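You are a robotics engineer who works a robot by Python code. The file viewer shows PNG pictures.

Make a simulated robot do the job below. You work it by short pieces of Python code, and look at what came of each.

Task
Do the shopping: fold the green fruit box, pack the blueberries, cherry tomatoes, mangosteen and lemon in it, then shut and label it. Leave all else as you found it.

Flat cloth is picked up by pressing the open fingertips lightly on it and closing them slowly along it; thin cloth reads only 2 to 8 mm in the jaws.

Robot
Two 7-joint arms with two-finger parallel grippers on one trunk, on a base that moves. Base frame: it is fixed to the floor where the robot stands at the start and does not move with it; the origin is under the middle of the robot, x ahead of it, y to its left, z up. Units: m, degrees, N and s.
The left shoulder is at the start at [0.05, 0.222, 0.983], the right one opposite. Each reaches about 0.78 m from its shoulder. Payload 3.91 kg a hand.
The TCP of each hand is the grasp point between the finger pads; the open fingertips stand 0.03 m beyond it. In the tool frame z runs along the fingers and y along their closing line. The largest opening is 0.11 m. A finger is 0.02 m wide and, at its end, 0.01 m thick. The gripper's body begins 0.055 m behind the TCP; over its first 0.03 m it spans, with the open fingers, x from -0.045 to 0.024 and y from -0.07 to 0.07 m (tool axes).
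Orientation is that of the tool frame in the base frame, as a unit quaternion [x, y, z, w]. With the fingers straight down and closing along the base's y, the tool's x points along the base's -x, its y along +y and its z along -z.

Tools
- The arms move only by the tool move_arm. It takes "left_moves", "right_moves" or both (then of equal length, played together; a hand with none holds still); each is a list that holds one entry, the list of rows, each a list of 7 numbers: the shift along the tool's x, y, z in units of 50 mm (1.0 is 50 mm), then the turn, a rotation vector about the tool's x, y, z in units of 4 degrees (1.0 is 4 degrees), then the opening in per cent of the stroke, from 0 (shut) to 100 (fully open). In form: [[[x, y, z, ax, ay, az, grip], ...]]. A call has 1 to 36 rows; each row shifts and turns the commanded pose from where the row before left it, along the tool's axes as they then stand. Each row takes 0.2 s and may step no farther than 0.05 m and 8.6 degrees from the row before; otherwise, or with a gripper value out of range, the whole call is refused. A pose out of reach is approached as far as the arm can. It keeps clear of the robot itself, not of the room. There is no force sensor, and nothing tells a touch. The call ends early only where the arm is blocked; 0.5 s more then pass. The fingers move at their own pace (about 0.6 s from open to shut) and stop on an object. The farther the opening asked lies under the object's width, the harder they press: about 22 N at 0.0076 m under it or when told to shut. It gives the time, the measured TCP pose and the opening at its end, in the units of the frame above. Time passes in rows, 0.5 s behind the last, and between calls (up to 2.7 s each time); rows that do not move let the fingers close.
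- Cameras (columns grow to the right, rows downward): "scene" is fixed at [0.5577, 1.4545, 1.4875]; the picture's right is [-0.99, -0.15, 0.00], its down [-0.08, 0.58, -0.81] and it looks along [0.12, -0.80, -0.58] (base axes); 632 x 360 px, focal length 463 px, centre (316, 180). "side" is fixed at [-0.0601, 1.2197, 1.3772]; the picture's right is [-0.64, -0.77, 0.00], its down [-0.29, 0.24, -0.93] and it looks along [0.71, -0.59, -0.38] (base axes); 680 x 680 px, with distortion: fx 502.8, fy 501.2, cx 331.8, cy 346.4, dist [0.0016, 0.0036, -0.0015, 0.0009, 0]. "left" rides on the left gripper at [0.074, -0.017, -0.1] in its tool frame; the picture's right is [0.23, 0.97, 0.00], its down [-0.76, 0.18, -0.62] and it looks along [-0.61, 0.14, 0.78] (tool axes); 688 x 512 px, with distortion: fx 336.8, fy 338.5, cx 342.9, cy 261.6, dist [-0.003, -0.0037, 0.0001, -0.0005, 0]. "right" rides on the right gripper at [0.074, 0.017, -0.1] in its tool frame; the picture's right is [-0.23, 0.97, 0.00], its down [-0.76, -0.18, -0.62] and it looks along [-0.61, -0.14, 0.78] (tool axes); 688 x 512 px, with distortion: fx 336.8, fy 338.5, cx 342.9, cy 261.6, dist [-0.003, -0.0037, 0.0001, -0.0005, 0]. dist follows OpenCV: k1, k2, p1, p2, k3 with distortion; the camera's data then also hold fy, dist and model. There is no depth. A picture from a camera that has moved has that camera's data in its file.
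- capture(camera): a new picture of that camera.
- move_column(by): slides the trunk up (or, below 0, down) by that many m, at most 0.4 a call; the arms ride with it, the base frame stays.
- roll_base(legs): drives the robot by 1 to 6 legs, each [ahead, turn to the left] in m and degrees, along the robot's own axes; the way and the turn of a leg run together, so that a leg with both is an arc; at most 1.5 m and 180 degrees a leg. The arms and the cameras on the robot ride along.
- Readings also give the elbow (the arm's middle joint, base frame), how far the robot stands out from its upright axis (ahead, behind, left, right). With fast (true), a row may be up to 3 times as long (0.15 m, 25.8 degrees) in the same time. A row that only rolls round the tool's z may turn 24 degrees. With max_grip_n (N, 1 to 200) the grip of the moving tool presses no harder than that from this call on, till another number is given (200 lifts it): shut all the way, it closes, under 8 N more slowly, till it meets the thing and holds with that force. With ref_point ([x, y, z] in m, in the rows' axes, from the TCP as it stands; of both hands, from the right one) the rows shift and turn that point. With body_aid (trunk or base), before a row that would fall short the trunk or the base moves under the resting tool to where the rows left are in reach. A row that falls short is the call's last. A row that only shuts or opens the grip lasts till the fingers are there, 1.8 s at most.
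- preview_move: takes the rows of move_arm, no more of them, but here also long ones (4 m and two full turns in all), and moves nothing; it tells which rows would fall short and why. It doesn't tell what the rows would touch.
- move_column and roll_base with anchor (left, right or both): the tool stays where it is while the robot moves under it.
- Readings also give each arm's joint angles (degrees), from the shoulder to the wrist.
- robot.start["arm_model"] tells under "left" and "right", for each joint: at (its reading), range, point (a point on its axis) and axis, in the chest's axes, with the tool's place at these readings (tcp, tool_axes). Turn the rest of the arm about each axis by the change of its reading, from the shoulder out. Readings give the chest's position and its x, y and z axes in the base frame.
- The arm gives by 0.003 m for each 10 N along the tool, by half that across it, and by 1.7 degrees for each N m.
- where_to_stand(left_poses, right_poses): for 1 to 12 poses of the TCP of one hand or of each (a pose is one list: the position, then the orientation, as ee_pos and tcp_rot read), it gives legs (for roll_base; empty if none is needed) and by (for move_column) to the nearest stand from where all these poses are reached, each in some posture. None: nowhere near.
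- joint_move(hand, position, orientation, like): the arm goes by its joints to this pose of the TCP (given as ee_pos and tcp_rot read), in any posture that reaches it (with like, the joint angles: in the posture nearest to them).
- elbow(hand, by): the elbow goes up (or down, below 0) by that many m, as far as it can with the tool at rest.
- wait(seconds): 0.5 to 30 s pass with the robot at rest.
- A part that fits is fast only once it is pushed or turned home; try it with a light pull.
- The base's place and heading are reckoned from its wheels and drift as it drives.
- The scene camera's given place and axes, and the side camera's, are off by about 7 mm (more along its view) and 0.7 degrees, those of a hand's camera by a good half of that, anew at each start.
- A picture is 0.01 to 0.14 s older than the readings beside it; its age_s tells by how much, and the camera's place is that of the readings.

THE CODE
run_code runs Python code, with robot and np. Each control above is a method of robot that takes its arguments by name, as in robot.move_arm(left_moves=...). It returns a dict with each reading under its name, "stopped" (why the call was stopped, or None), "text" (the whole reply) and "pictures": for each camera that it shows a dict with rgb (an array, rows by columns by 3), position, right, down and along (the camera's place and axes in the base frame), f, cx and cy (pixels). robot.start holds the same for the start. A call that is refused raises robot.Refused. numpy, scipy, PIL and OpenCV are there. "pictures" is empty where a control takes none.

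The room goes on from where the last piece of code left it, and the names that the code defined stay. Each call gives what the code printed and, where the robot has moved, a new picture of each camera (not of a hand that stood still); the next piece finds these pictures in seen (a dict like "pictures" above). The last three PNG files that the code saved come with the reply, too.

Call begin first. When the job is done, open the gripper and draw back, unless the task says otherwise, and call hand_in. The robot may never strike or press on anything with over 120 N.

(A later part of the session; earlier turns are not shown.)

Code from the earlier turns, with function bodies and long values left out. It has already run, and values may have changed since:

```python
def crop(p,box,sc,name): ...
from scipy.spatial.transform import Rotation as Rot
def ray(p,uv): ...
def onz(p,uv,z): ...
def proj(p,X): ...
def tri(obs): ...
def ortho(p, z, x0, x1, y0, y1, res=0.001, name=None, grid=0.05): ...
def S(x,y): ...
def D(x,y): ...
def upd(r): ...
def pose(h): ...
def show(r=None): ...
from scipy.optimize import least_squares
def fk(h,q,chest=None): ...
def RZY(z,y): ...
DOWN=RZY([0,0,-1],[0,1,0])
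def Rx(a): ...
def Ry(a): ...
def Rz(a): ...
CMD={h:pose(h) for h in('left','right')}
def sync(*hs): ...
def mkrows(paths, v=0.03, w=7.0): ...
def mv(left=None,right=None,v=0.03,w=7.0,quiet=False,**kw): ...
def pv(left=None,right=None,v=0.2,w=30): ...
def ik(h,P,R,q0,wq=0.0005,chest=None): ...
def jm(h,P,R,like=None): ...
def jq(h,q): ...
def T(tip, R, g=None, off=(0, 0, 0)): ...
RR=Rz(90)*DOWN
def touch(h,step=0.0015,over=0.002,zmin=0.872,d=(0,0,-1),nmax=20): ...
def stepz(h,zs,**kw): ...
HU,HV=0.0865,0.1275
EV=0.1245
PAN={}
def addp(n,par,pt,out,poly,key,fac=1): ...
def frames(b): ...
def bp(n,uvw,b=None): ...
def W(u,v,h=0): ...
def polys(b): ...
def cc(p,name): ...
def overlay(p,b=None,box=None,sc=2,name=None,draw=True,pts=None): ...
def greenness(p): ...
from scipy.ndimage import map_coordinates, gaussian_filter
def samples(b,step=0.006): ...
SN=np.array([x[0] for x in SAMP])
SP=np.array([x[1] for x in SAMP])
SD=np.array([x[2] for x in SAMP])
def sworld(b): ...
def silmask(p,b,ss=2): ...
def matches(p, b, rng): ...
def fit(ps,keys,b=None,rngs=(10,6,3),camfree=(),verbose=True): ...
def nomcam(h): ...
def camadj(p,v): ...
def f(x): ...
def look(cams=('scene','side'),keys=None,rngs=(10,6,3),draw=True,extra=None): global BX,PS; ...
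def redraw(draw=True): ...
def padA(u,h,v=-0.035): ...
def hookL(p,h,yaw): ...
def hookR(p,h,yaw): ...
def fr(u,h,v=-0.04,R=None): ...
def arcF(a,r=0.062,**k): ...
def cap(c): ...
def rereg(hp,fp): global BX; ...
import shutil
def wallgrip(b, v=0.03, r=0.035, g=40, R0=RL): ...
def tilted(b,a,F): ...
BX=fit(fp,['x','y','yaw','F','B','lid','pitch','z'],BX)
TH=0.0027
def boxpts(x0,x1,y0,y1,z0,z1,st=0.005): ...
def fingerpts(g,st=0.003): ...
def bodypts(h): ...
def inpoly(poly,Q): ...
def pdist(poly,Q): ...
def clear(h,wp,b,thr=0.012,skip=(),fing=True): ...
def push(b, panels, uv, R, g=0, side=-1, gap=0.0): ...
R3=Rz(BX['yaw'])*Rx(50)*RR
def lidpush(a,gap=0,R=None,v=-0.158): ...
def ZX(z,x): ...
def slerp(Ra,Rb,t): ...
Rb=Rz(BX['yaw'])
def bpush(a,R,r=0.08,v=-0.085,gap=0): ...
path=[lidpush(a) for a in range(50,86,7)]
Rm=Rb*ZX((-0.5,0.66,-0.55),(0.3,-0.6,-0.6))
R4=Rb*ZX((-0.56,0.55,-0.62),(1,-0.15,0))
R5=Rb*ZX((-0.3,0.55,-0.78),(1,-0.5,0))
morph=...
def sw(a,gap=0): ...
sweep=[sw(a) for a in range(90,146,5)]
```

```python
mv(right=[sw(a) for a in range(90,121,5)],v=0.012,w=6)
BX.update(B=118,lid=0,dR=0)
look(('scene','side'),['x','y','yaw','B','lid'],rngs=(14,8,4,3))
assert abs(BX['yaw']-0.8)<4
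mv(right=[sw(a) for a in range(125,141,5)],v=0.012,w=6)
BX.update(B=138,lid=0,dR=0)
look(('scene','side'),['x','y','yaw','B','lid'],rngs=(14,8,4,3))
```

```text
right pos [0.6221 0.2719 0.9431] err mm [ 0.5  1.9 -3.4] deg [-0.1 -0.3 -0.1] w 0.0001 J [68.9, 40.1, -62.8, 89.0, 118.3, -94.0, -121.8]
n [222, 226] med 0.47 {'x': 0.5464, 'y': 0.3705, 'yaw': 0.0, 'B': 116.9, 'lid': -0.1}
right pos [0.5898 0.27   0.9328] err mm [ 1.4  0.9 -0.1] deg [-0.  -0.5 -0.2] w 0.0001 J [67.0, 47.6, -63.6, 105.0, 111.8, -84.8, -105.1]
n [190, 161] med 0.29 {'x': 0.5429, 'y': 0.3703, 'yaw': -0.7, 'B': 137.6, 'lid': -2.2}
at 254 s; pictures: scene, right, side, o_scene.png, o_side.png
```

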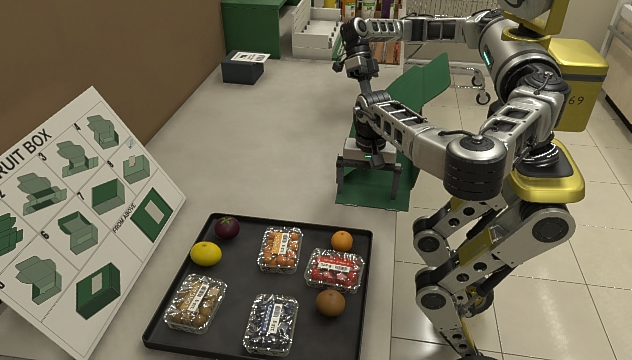

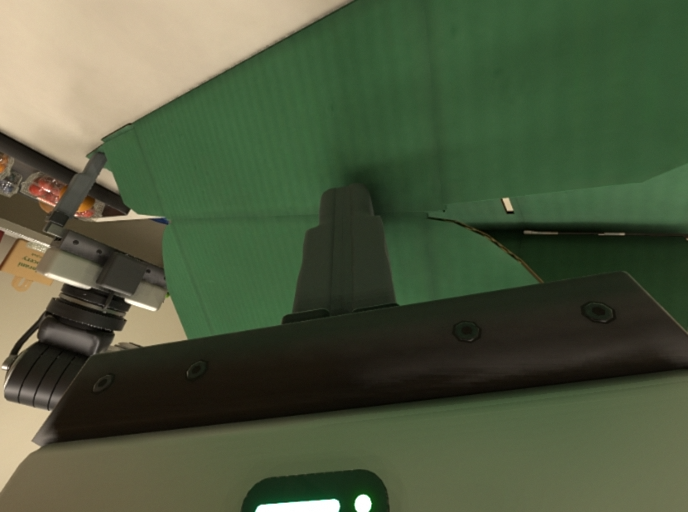

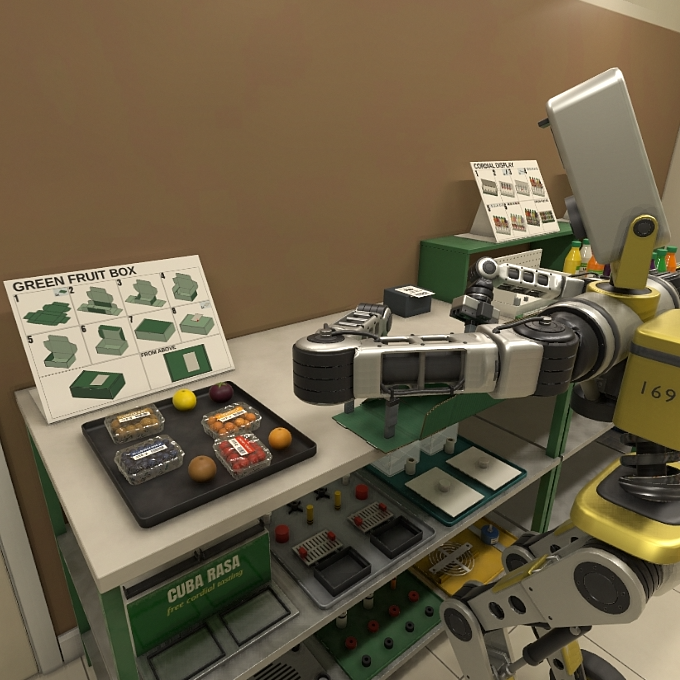

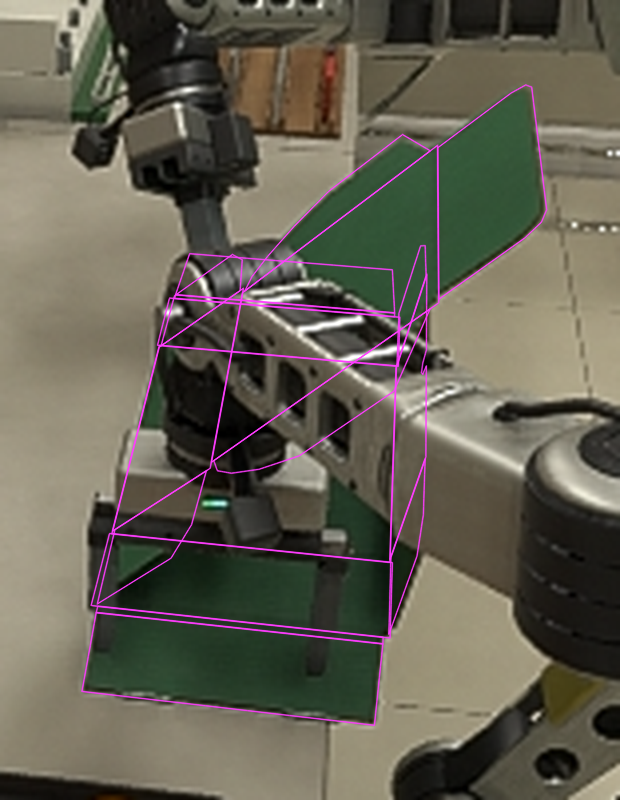

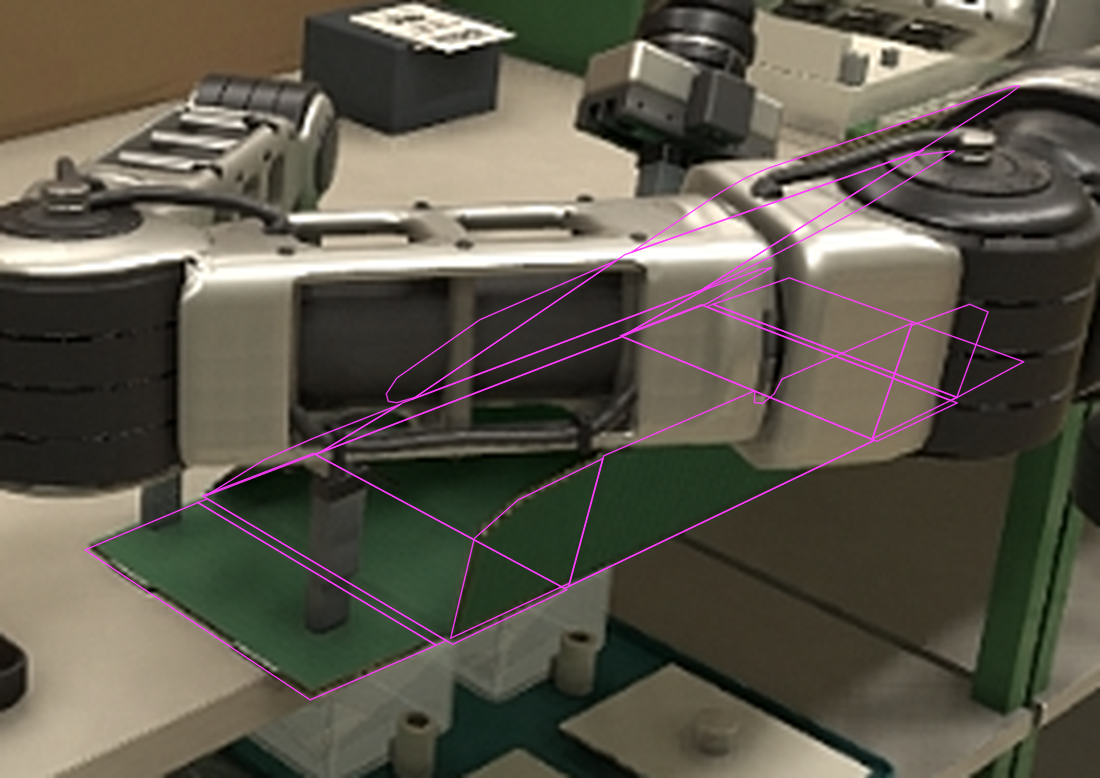

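```python
mv(right=[sw(a) for a in range(135,74,-10)],v=0.012,w=6)
BX.update(B=90,lid=0,dR=0)
look(('scene','side'),['x','y','yaw','B','lid','F'],rngs=(20,12,8,4,3))
```

```text
right pos [0.6782 0.2687 0.9427] err mm [ 1.3  1.1 -0.4] deg [ 0.1 -0.1  0. ] w 0.0001 J [72.8, 26.5, -62.9, 59.6, 119.1, -108.5, -143.6]
n [284, 185] med 0.49 {'x': 0.5417, 'y': 0.3707, 'yaw': -1.2, 'B': 92.0, 'lid': 0.0, 'F': 80.1}
at 257 s; pictures: scene, right, side, o_scene.png, o_side.png
```

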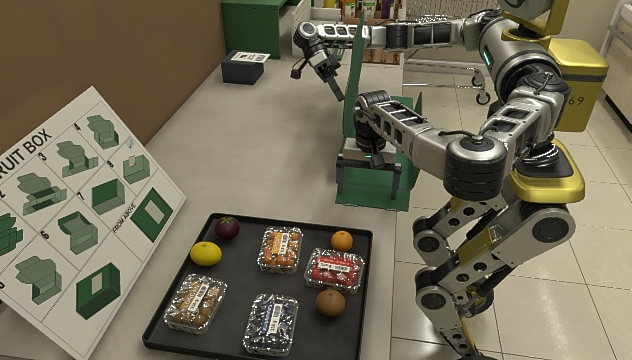

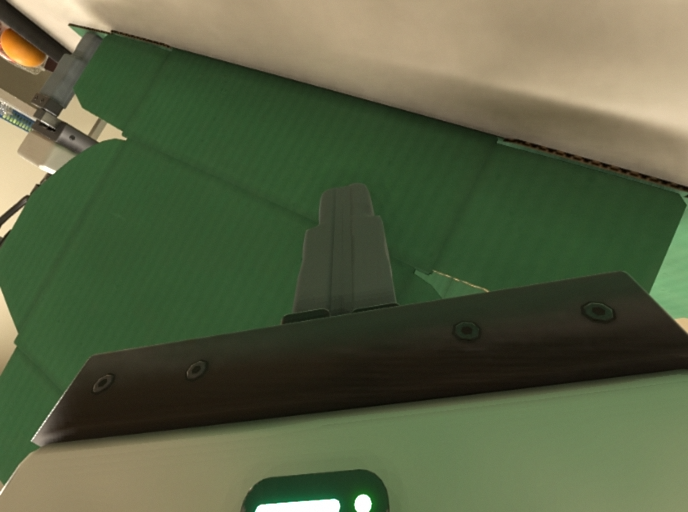

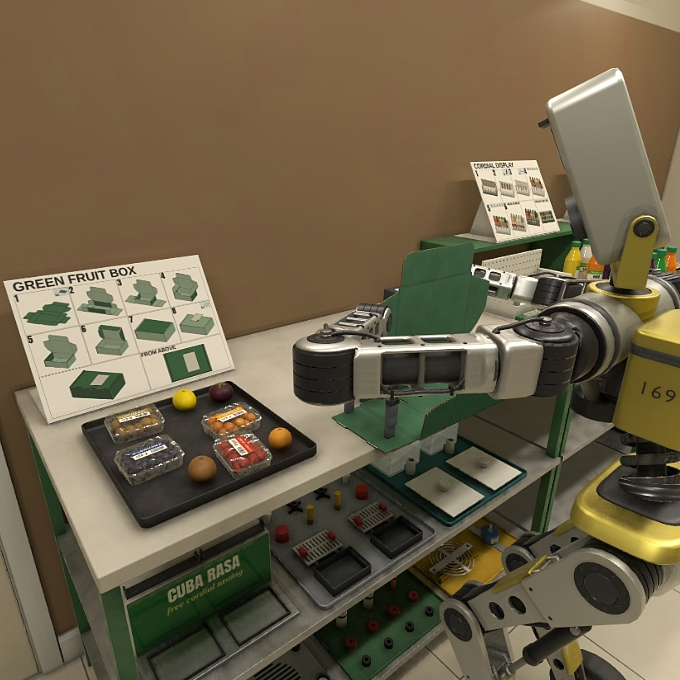

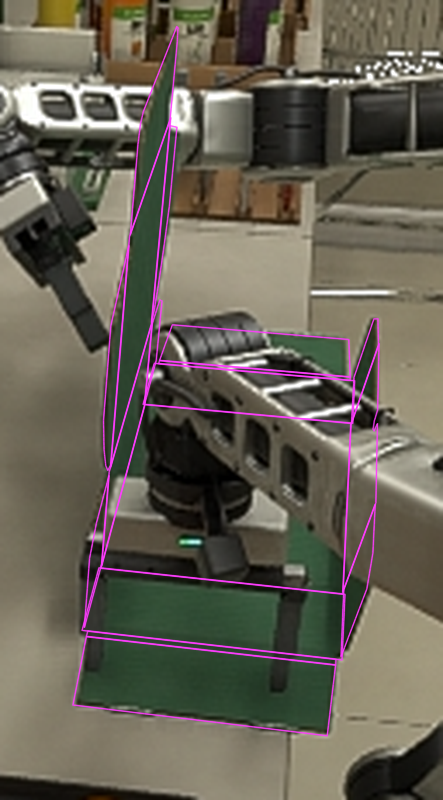

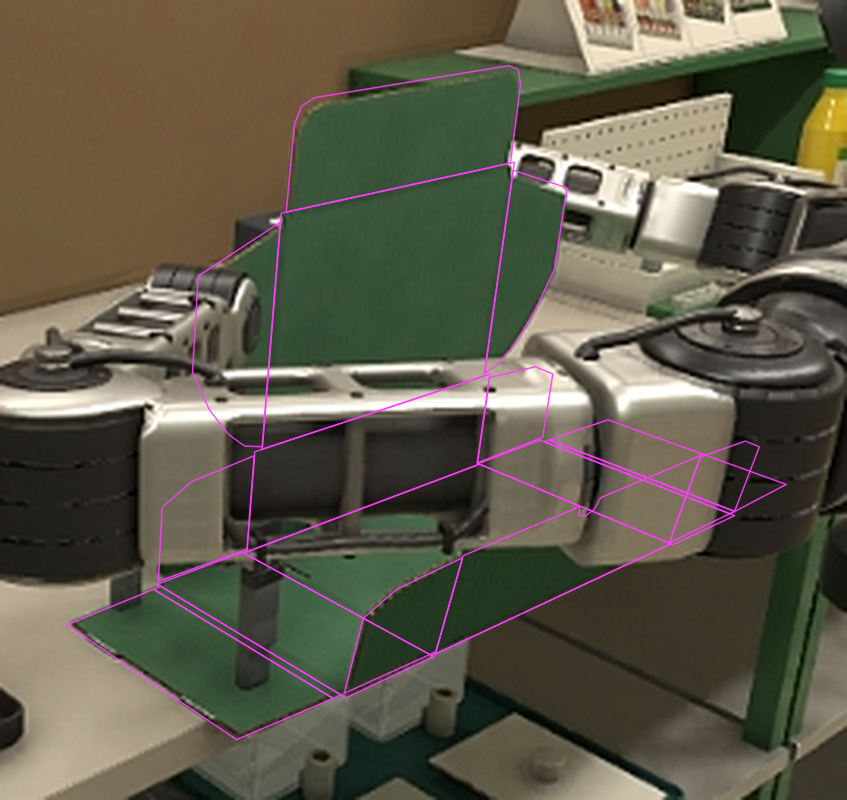

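```python
mv(right=[(CMD['right'][0]+[0.02,-0.07,0.02],None,0),((0.69,0.09,1.0),Rz(120)*Rx(0)*DOWN,0),((0.60,0.06,1.02),RR,0)])
Rb=Rz(BX['yaw']); R6=Rb*RR
def fpush(a,gap=0): return push(dict(BX,F=a),['F'],(-HU-0.055,-0.025),R6,gap=gap)
w0=fpush(80,0.008)
for a in(80,100,135): print(fpush(a)[0],clear('right',fpush(a),dict(BX,F=a)))
path=[((0.52,0.2,1.0),R6,0),(w0[0]+[0,0,0.05],R6,0),w0]
r=pv(right=path+[fpush(a) for a in range(85,136,5)])
```

```text
right pos [0.5997 0.0605 1.0188] err mm [-0.3  0.5 -1.2] deg [-0.3  0.  -0.2] w 0.0001 J [95.6, 68.6, -75.5, 110.1, 98.8, -108.0, -45.2]
[0.4298 0.348  0.9337] ['finger-F 0']
[0.453  0.3475 0.9384] ['finger-F 0']
[0.4874 0.3468 0.9273] ['finger-F 0']
every row is in reach
at 261 s; pictures: scene, right, side
```

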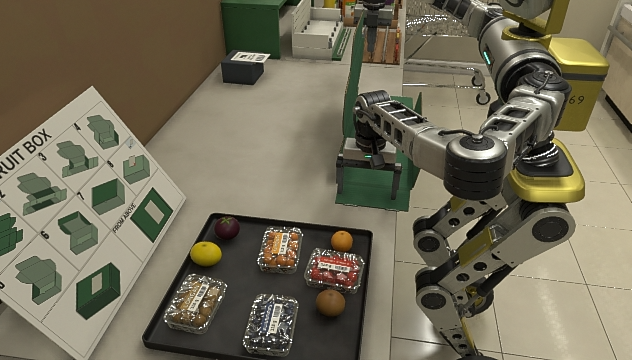

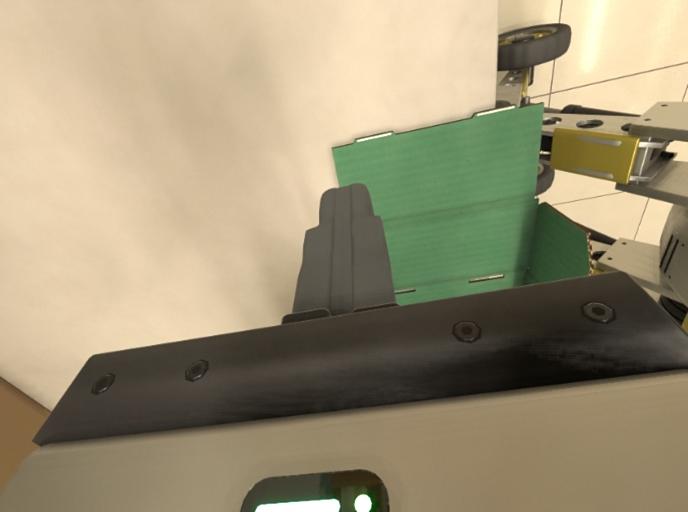

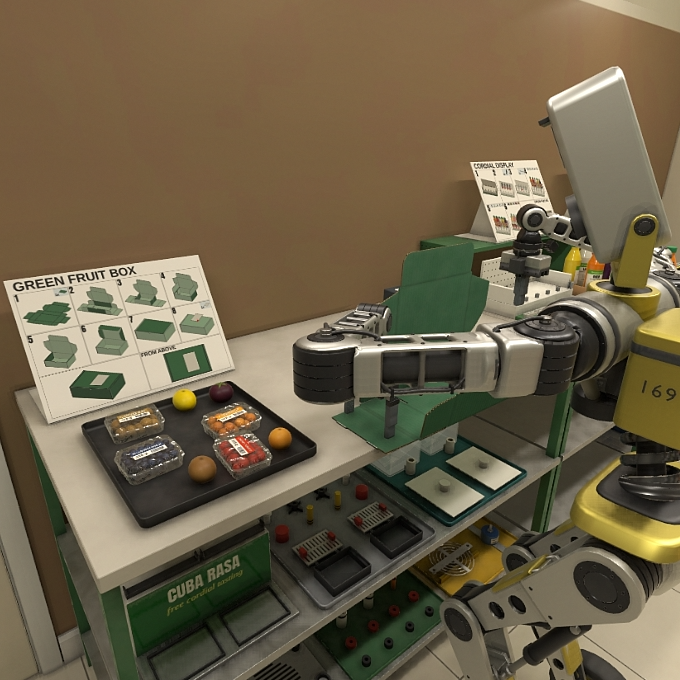

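```python
def chk(h,path,b=None,thr=0.008,fing=True):
    _,ps=mkrows({h:path},0.02,8); bad=0
    for i,w in enumerate(ps[h]):
        c=clear(h,w,b or BX,thr,fing=fing)
        if c: print(' chk',h,i,np.round(w[0],3),c); bad+=1
    return bad
path=[((0.51,0.10,1.01),R6,0),((0.47,0.28,1.0),R6,0),(w0[0]+[0,0,0.05],R6,0),w0]
chk('right',path)
mv(right=path)
mv(right=[fpush(a) for a in range(85,131,5)]+[fpush(130)]*2,v=0.012)
BX['F']=128
look(('scene','side','right'),['x','y','yaw','F'],rngs=(10,6,4,3))
mv(right=[fpush(a) for a in range(120,79,-10)],v=0.012)
BX['F']=90
look(('scene','side','right'),['x','y','yaw','F','B'],rngs=(10,6,4,3))
```

```text
chk right 22 [0.422 0.348 0.932] ['finger-F 4']
right pos [0.4239 0.3491 0.929 ] err mm [ 1.9  0.9 -3.3] deg [ 0.   0.  -0.1] w 0.0001 J [96.5, 17.4, -90.3, 135.8, 95.6, -86.7, 31.0]
right pos [0.4829 0.3485 0.9283] err mm [-0.1  1.6 -2. ] deg [-0.2  0.2 -0. ] w 0.0001 J [95.3, 21.9, -91.0, 126.5, 95.0, -88.0, 17.2]
n [262, 143, 0] med 0.51 {'x': 0.551, 'y': 0.3702, 'yaw': 0.5, 'F': 43.8}
right pos [0.4389 0.3444 0.9318] err mm [-0.7  0.2 -1.8] deg [ 0.1  0.1 -0.1] w 0.0001 J [96.2, 19.7, -90.9, 134.1, 95.1, -86.7, 27.0]
n [309, 186, 21] med 0.59 {'x': 0.5503, 'y': 0.3704, 'yaw': 0.6, 'F': 84.8, 'B': 91.5}
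at 269 s; pictures: scene, right, side, o_scene.png, o_side.png, o_right.png
```

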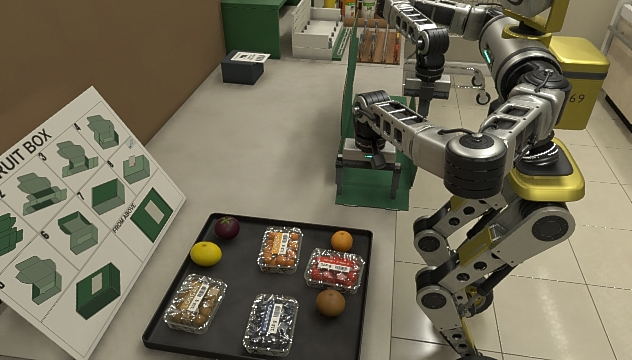

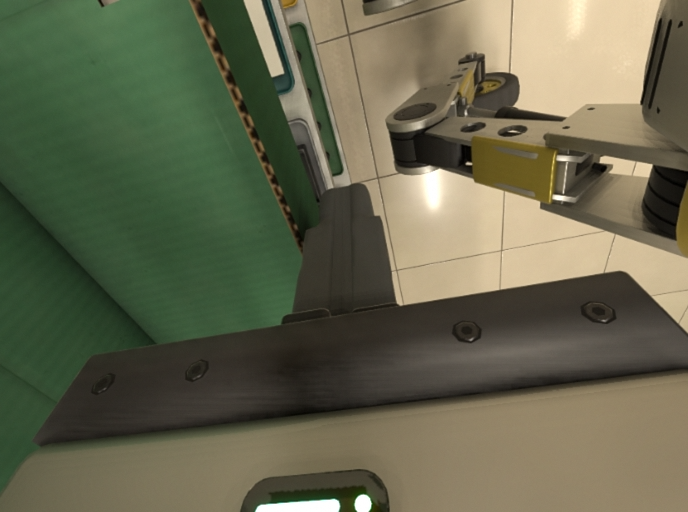

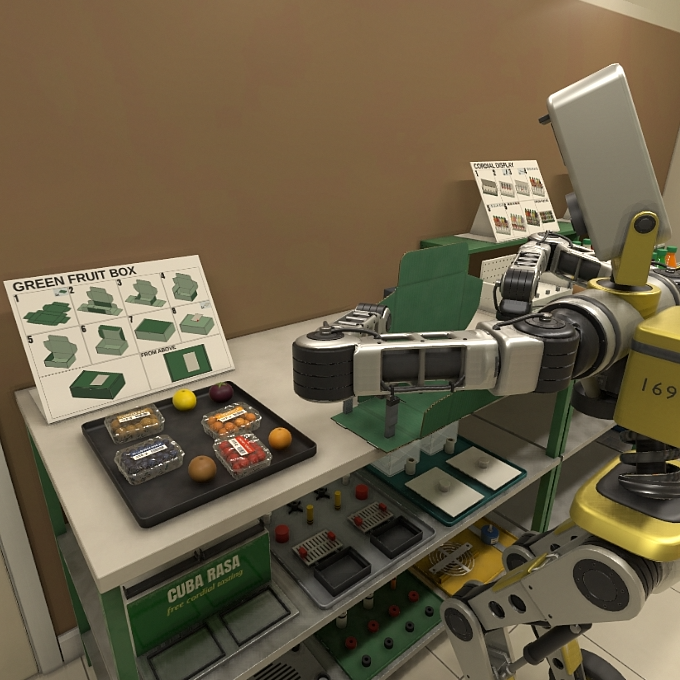

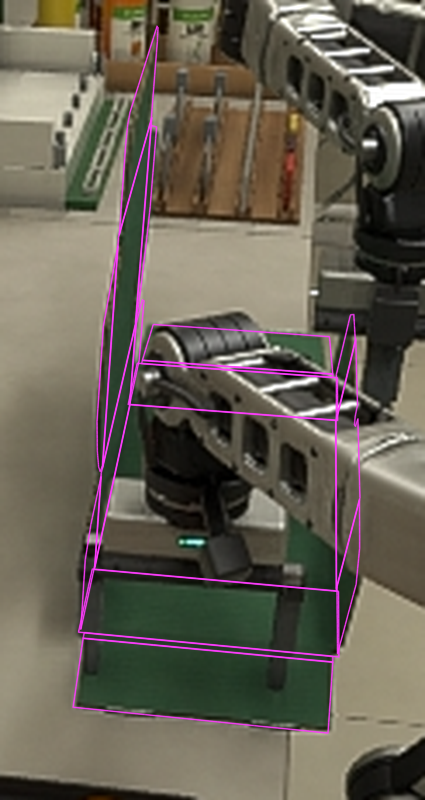

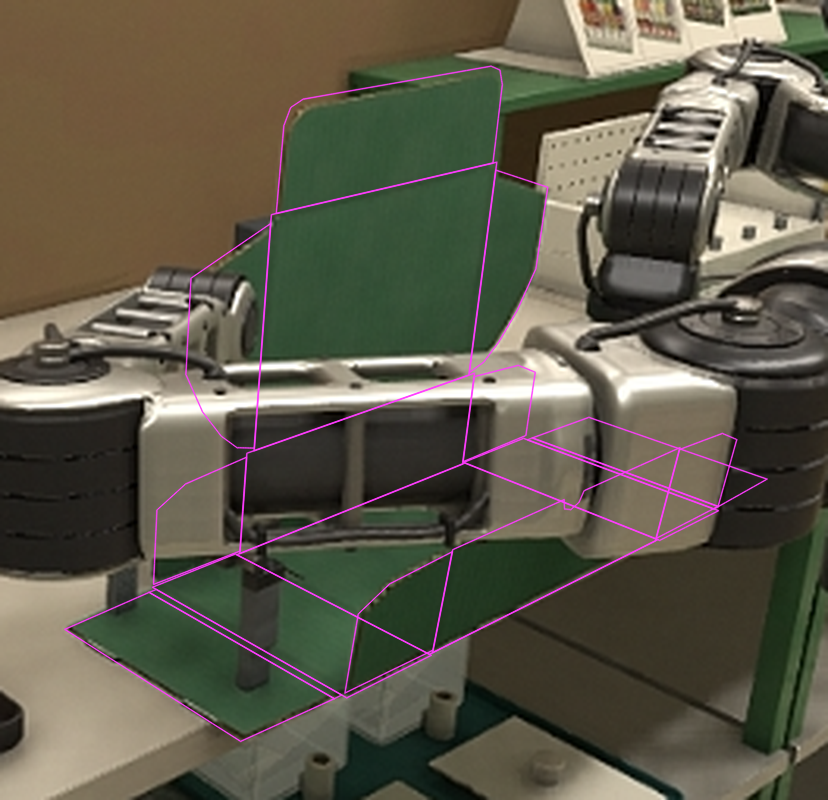

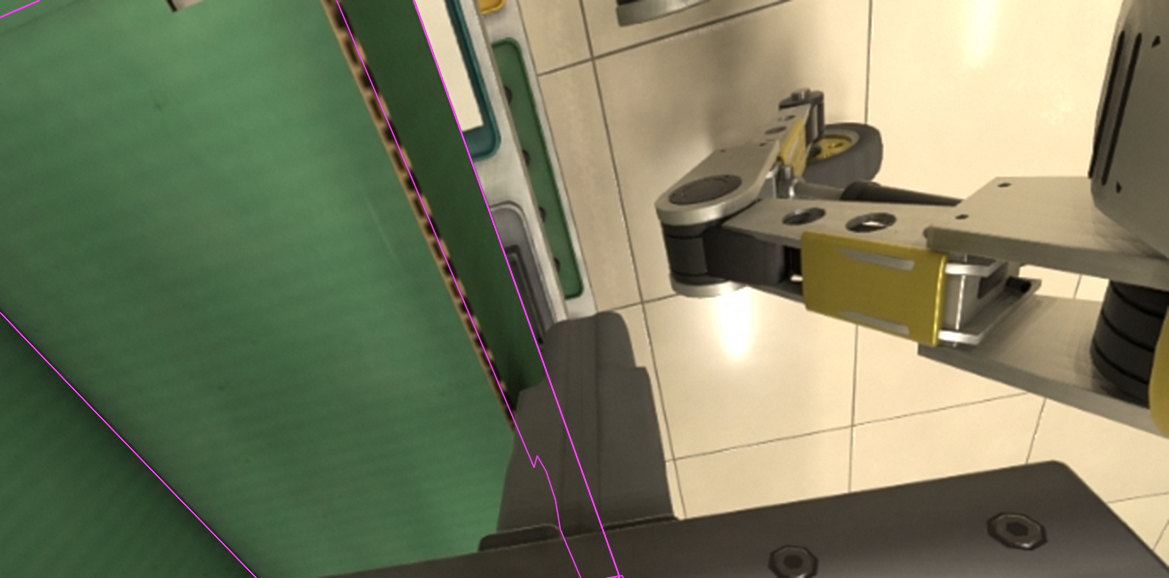

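```python
R6=Rz(BX['yaw'])*RR
def fpush(a,gap=0): return push(dict(BX,F=a),['F'],(-HU-0.06,-0.025),R6,gap=gap)
mv(right=[fpush(a) for a in range(85,136,7)]+[fpush(134)]*2,v=0.012)
BX['F']=130
look(('scene','side','right'),['x','y','yaw'],rngs=(10,6,4,3)); shutil.copy('o_right.png','s1.png')
mv(right=[fpush(a) for a in range(120,79,-10)],v=0.012)
BX['F']=90
look(('side','right'),['x','y','yaw','F','B'],rngs=(10,6,4,3))
```

```text
right pos [0.4994 0.3448 0.9288] err mm [ 0.  -0.1 -2.7] deg [ 0.1  0.4 -0.3] w 0.0001 J [94.9, 23.1, -91.3, 124.1, 94.5, -88.0, 12.1]
n [349, 124, 60] med 0.5 {'x': 0.5559, 'y': 0.3698, 'yaw': 1.8}
right pos [0.4439 0.3422 0.9371] err mm [-1.4  1.  -1.6] deg [ 0.  -0.2 -0.3] w 0.0001 J [96.0, 20.8, -89.5, 133.9, 95.8, -88.0, 24.3]
n [248, 0] med 0.26 {'x': 0.5565, 'y': 0.3695, 'yaw': 2.0, 'F': 45.4, 'B': 92.5}
at 273 s; pictures: scene, right, side, s1.png, o_side.png, o_right.png
```

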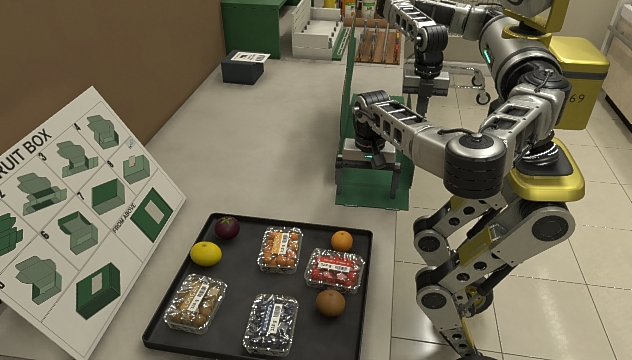

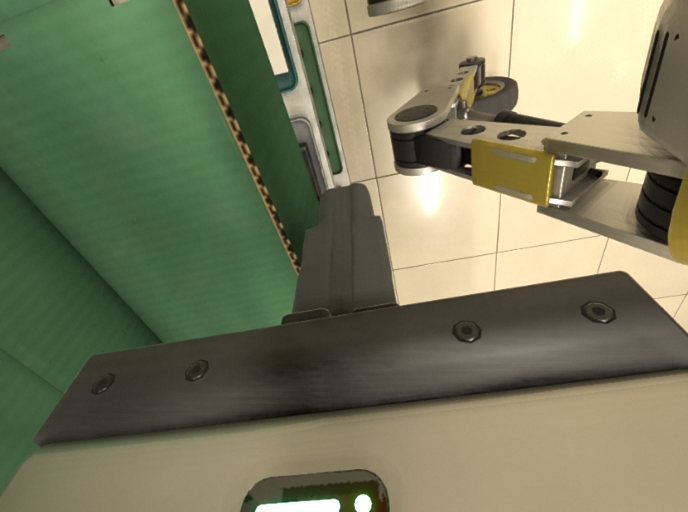

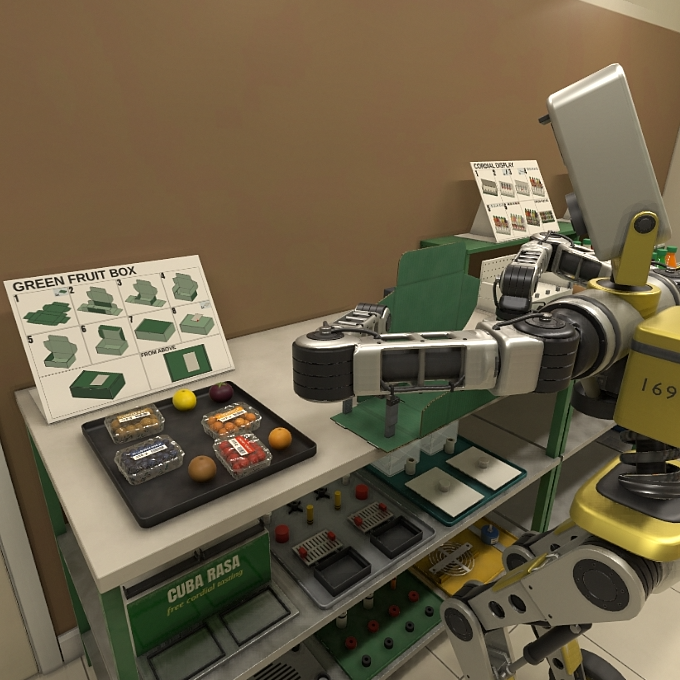

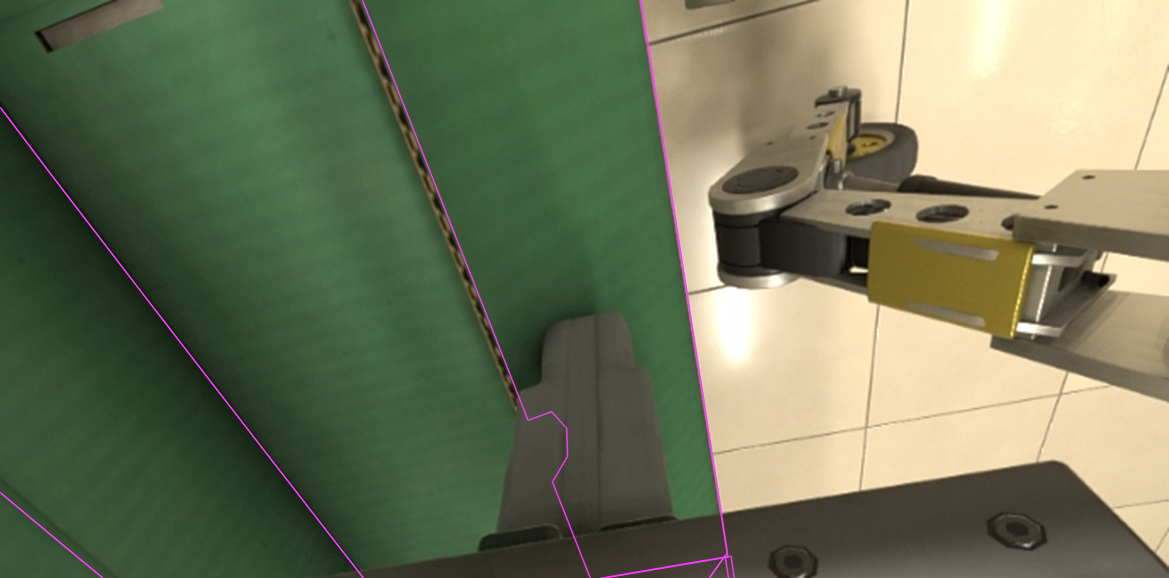

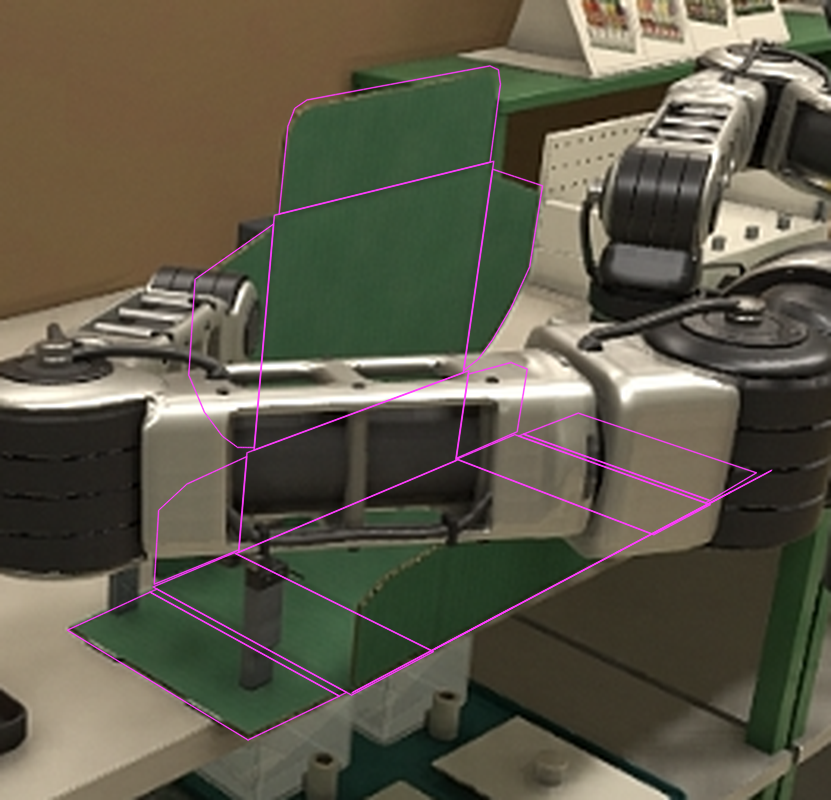

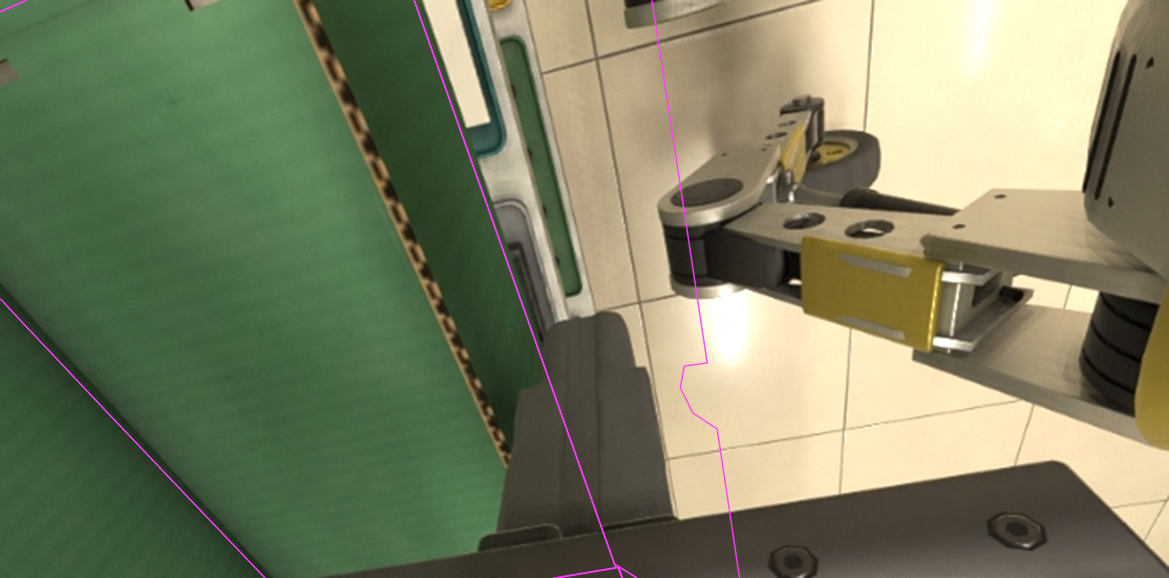

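```python
# which samples lie on cut edges
def iscut():
    c=np.ones(len(SP),bool)
    for n,P in PAN.items():
        m=SN!=n; d=pdist(P['poly'],SP[m]-[0,0,TH/2]); rel=np.array([(PAN[k]['par']==n or P['par']==k) for k in SN[m]])
        c[np.where(m)[0][(d<0.0008)&rel]]=False
    return c
CUT=iscut(); print(CUT.mean())
def sworld(b):
    Fs=frames(b);X=np.zeros_like(SP);Dd=X.copy()
    for n,M in Fs.items():
        m=SN==n;X[m]=SP[m]@M[:3,:3].T+M[:3,3];Dd[m]=SD[m]@M[:3,:3].T
    return X,Dd
def visible(p,b,X):
    Fs=frames(b);vis=np.ones(len(X),bool);o=np.array(p['position'])
    for n,M in Fs.items():
        a=(o-M[:3,3])@M[:3,:3];Q=(X-M[:3,3])@M[:3,:3];den=a[2]-Q[:,2]
        t=a[2]/np.where(np.abs(den)<1e-9,1e-9,den);H=a+(Q-a)*t[:,None]
        vis&=~((t>0)&(t<1)&(np.linalg.norm(H-Q,axis=1)>0.004)&inpoly(PAN[n]['poly'],H))
    return vis
_m0=matches if '_m0' not in globals() else _m0
def matches(p,b,rng):
    res=_m0(p,b,rng); used={r[0] for r in res}
    g=gaussian_filter(greenness(p),0.7); X,Dd=sworld(b);H_,W_=g.shape;Fs=frames(b)
    N=np.array([Fs[n][:3,2] for n in SN]); Xm=X-N*0.0011
    ok=CUT&((X-p['position'])@p['along']>0.03)&visible(p,b,X)
    uv=proj(p,X);um=proj(p,Xm);t=proj(p,X+Dd*0.001)-uv;t/=np.linalg.norm(t,axis=1)[:,None]+1e-12;nn=np.stack([-t[:,1],t[:,0]],1)
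    ok&=(uv[:,0]>rng+8)&(uv[:,0]<W_-rng-8)&(uv[:,1]>rng+8)&(uv[:,1]<H_-rng-8)
    for i in np.where(ok)[0]:
        if i in used: continue
        w=max(2.5,0.003*p['f']/np.linalg.norm(X[i]-p['position'])*1.1); k0=int(w*2); ts=np.arange(-rng*2-k0,rng*2+k0+1)*0.5
        q=um[i]+ts[:,None]*nn[i]; pr=np.mean([map_coordinates(g,(q+t[i]*d).T[::-1],order=1,mode='nearest') for d in(-1.5,0,1.5)],0)
        c=pr[k0:-k0];side=np.minimum(pr[:-2*k0],pr[2*k0:]);sc_=np.where(side>0.22,side-c,0)*(1-0.3*np.abs(ts[k0:-k0])/rng)
        k=np.argmax(sc_)
        if sc_[k]>0.10: res.append((i,q[k+k0]+uv[i]-um[i],nn[i]))
    return res
import inspect
def fit(ps,keys,b=None,rngs=(10,6,3),verbose=True,pw=0.25):
    b0=dict(b or BX); scl=np.array([0.001 if k in('x','y','z') else 1. for k in keys]); x=np.zeros(len(keys))
    def build(x):
        bb=dict(b0)
        for k,s_,d in zip(keys,scl,x): bb[k]=float(b0[k]+d*s_)
        return bb
    for rng in rngs:
        MM=[matches(p,build(x),rng*(1 if p['name'] in('scene','side') else 1.6)) for p in ps]
        MM=[(np.array([m[0] for m in M],int),np.array([m[1] for m in M]).reshape(-1,2),np.array([m[2] for m in M]).reshape(-1,2)) for M in MM]
        x0=x.copy()
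        def f(x):
            X,_=sworld(build(x))
            r=[((proj(p,X[i])-q)*n).sum(1)*(1 if p['name'] in('scene','side') else 0.4) for p,(i,q,n) in zip(ps,MM) if len(i)]
            return np.concatenate(r+[(x-x0)*pw*0.5,x*pw*0.2])
        def loss(z):
            k=len(z)-2*len(keys);o=np.stack([2*(np.sqrt(1+z)-1),1/np.sqrt(1+z),-0.5*(1+z)**-1.5]) if rng>5 else np.stack([np.log1p(z),1/(1+z),-1/(1+z)**2])
            o[0,k:]=z[k:];o[1,k:]=1;o[2,k:]=0;return o
        o=least_squares(f,x,loss=loss,f_scale=0.8,max_nfev=25);x=o.x
    bb=build(x)
    if verbose: print('n',[len(m[0]) for m in MM],'med',np.round(np.median(np.abs(o.fun)),2),{k:round(float(bb[k]),4 if k in('x','y','z') else 1) for k in keys})
    return bb
BX['F']=90
look(('scene','side','right'),['x','y','yaw','F','B'],rngs=(8,4,3))
```

```text
0.3572496263079223
n [367, 187, 38] med 0.5 {'x': 0.5553, 'y': 0.3701, 'yaw': 1.5, 'F': 90.6, 'B': 91.7}
at 273 s; pictures: o_scene.png, o_side.png, o_right.png
```

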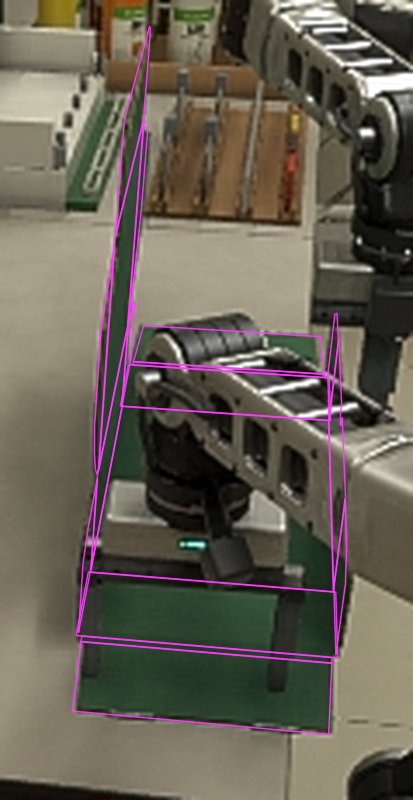

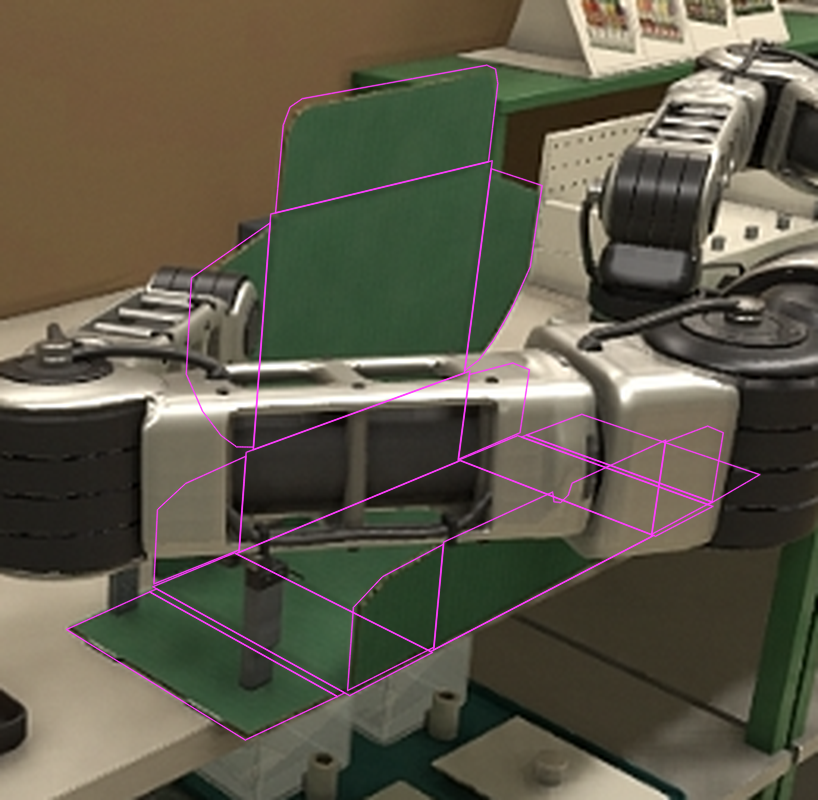

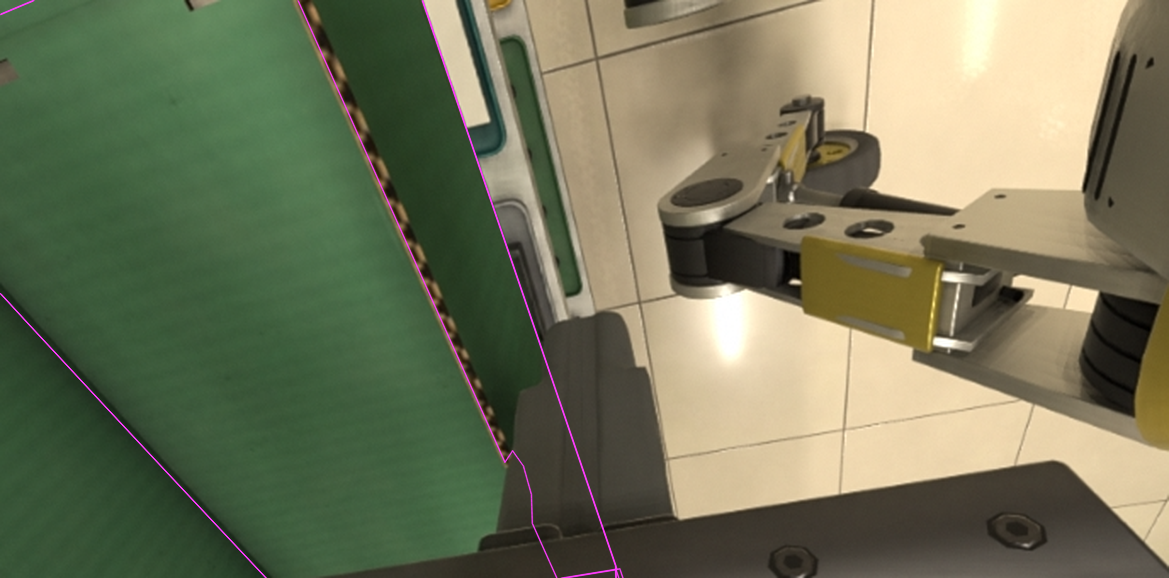

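```python
def mirR(R): 
    M=R.as_matrix(); S_=np.diag([1,-1,1.]); return Rot.from_matrix(S_@M@S_)
def earB(n,a,gap=0,r=0.062,hh=0.036):
    sg=1 if n=='L' else -1
    R=Rz(-32*np.clip((a-45)/65,0,1))*Rx(52)*RR
    if sg>0: R=mirR(R)
    return push(dict(BX,**{'eB'+n:a}),['eB'+n],(HU+hh,sg*(EV+r)),Rz(BX['yaw'])*R,gap=gap)
for a in(0,20,45,70,90,110,125,140): w=earB('R',a); print(a,w[0],clear('right',w,dict(BX,eBR=a)))
w0=earB('R',0,0.008)
path=[(CMD['right'][0]+[0,0,0.06],None,0),((0.47,0.26,1.0),None,0),((0.52,0.08,1.0),RR,0),((0.62,0.07,0.97),Rx(35)*RR,0),(w0[0]+[0.003,-0.05,0.01],w0[1],0),w0]
chk('right',path)
r=pv(right=path+[earB('R',a) for a in range(10,141,10)])
```

```text
0 [0.6619 0.1627 0.9071] ['finger-eBR 0']
20 [0.6371 0.1614 0.9064] ['finger-eBR 0']
45 [0.6112 0.1705 0.9056] ['finger-eBR 0']
70 [0.5863 0.1907 0.9051] ['finger-eBR 0']
90 [0.574  0.213  0.9048] ['body-eFR 11', 'finger-eBR 0']
110 [0.57   0.2377 0.9048] ['body-eFR 2', 'cam-eFR 6', 'finger-eBR 0']
125 [0.5754 0.2544 0.905 ] ['body-eFR 6', 'cam-eFR 3', 'finger-eBR 0']
140 [0.5828 0.2667 0.9052] ['body-eFR 12', 'cam-eFR 3', 'finger-eBR 0']
every row is in reach
at 273 s; pictures: scene, side
```

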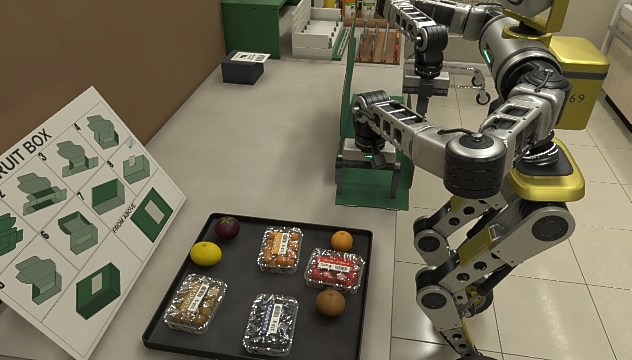

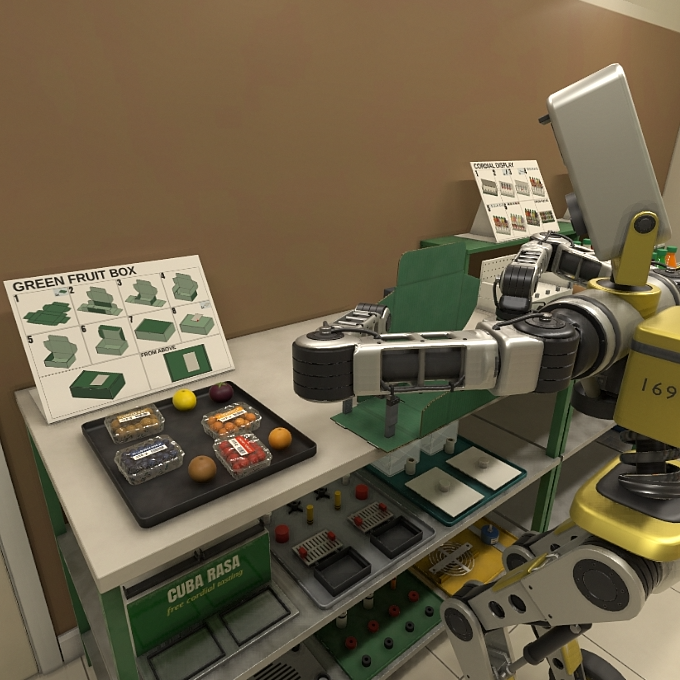

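```python
def earB(n,a,gap=0,r=0.062,hh=0.036):
    sg=1 if n=='L' else -1; t=np.clip((a-45)/65,0,1)
    R=Rz(-24*t)*Rx(52-10*t)*RR
    if sg>0: R=mirR(R)
    return push(dict(BX,**{'eB'+n:a}),['eB'+n],(HU+hh,sg*(EV+r)),Rz(BX['yaw'])*R,gap=gap)
for a in(45,70,90,110,125,140): w=earB('R',a); print(a,w[0],clear('right',w,dict(BX,eBR=a)))
mv(right=path)
look(('right',),None); shutil.copy('o_right.png','s1.png')
mv(right=[earB('R',a) for a in range(8,91,8)],v=0.012)
BX['eBR']=88
look(('scene','right'),None)
```

```text
45 [0.6112 0.1705 0.9056] ['finger-eBR 0']
70 [0.5878 0.1916 0.9066] ['finger-eBR 0']
90 [0.5768 0.2144 0.9076] ['finger-eBR 0']
110 [0.5743 0.2394 0.9087] ['finger-eBR 0']
125 [0.5784 0.2542 0.9088] ['body-dR 6', 'finger-eBR 0']
140 [0.5856 0.2672 0.909 ] ['body-dR 0', 'finger-eBR 0']
right pos [0.6682 0.1638 0.9042] err mm [-1.7  0.9 -3.1] deg [-0.2  0.2  0. ] w 0.0001 J [73.9, 63.6, -83.5, 90.1, 134.1, -64.5, -79.2]
right pos [0.5769 0.2133 0.9045] err mm [-0.6  1.4 -3. ] deg [-0.3 -0.1  0. ] w 0.0001 J [74.2, 76.5, -87.0, 126.8, 104.0, -42.3, -35.5]
at 281 s; pictures: scene, right, side, s1.png, o_scene.png, o_right.png
```

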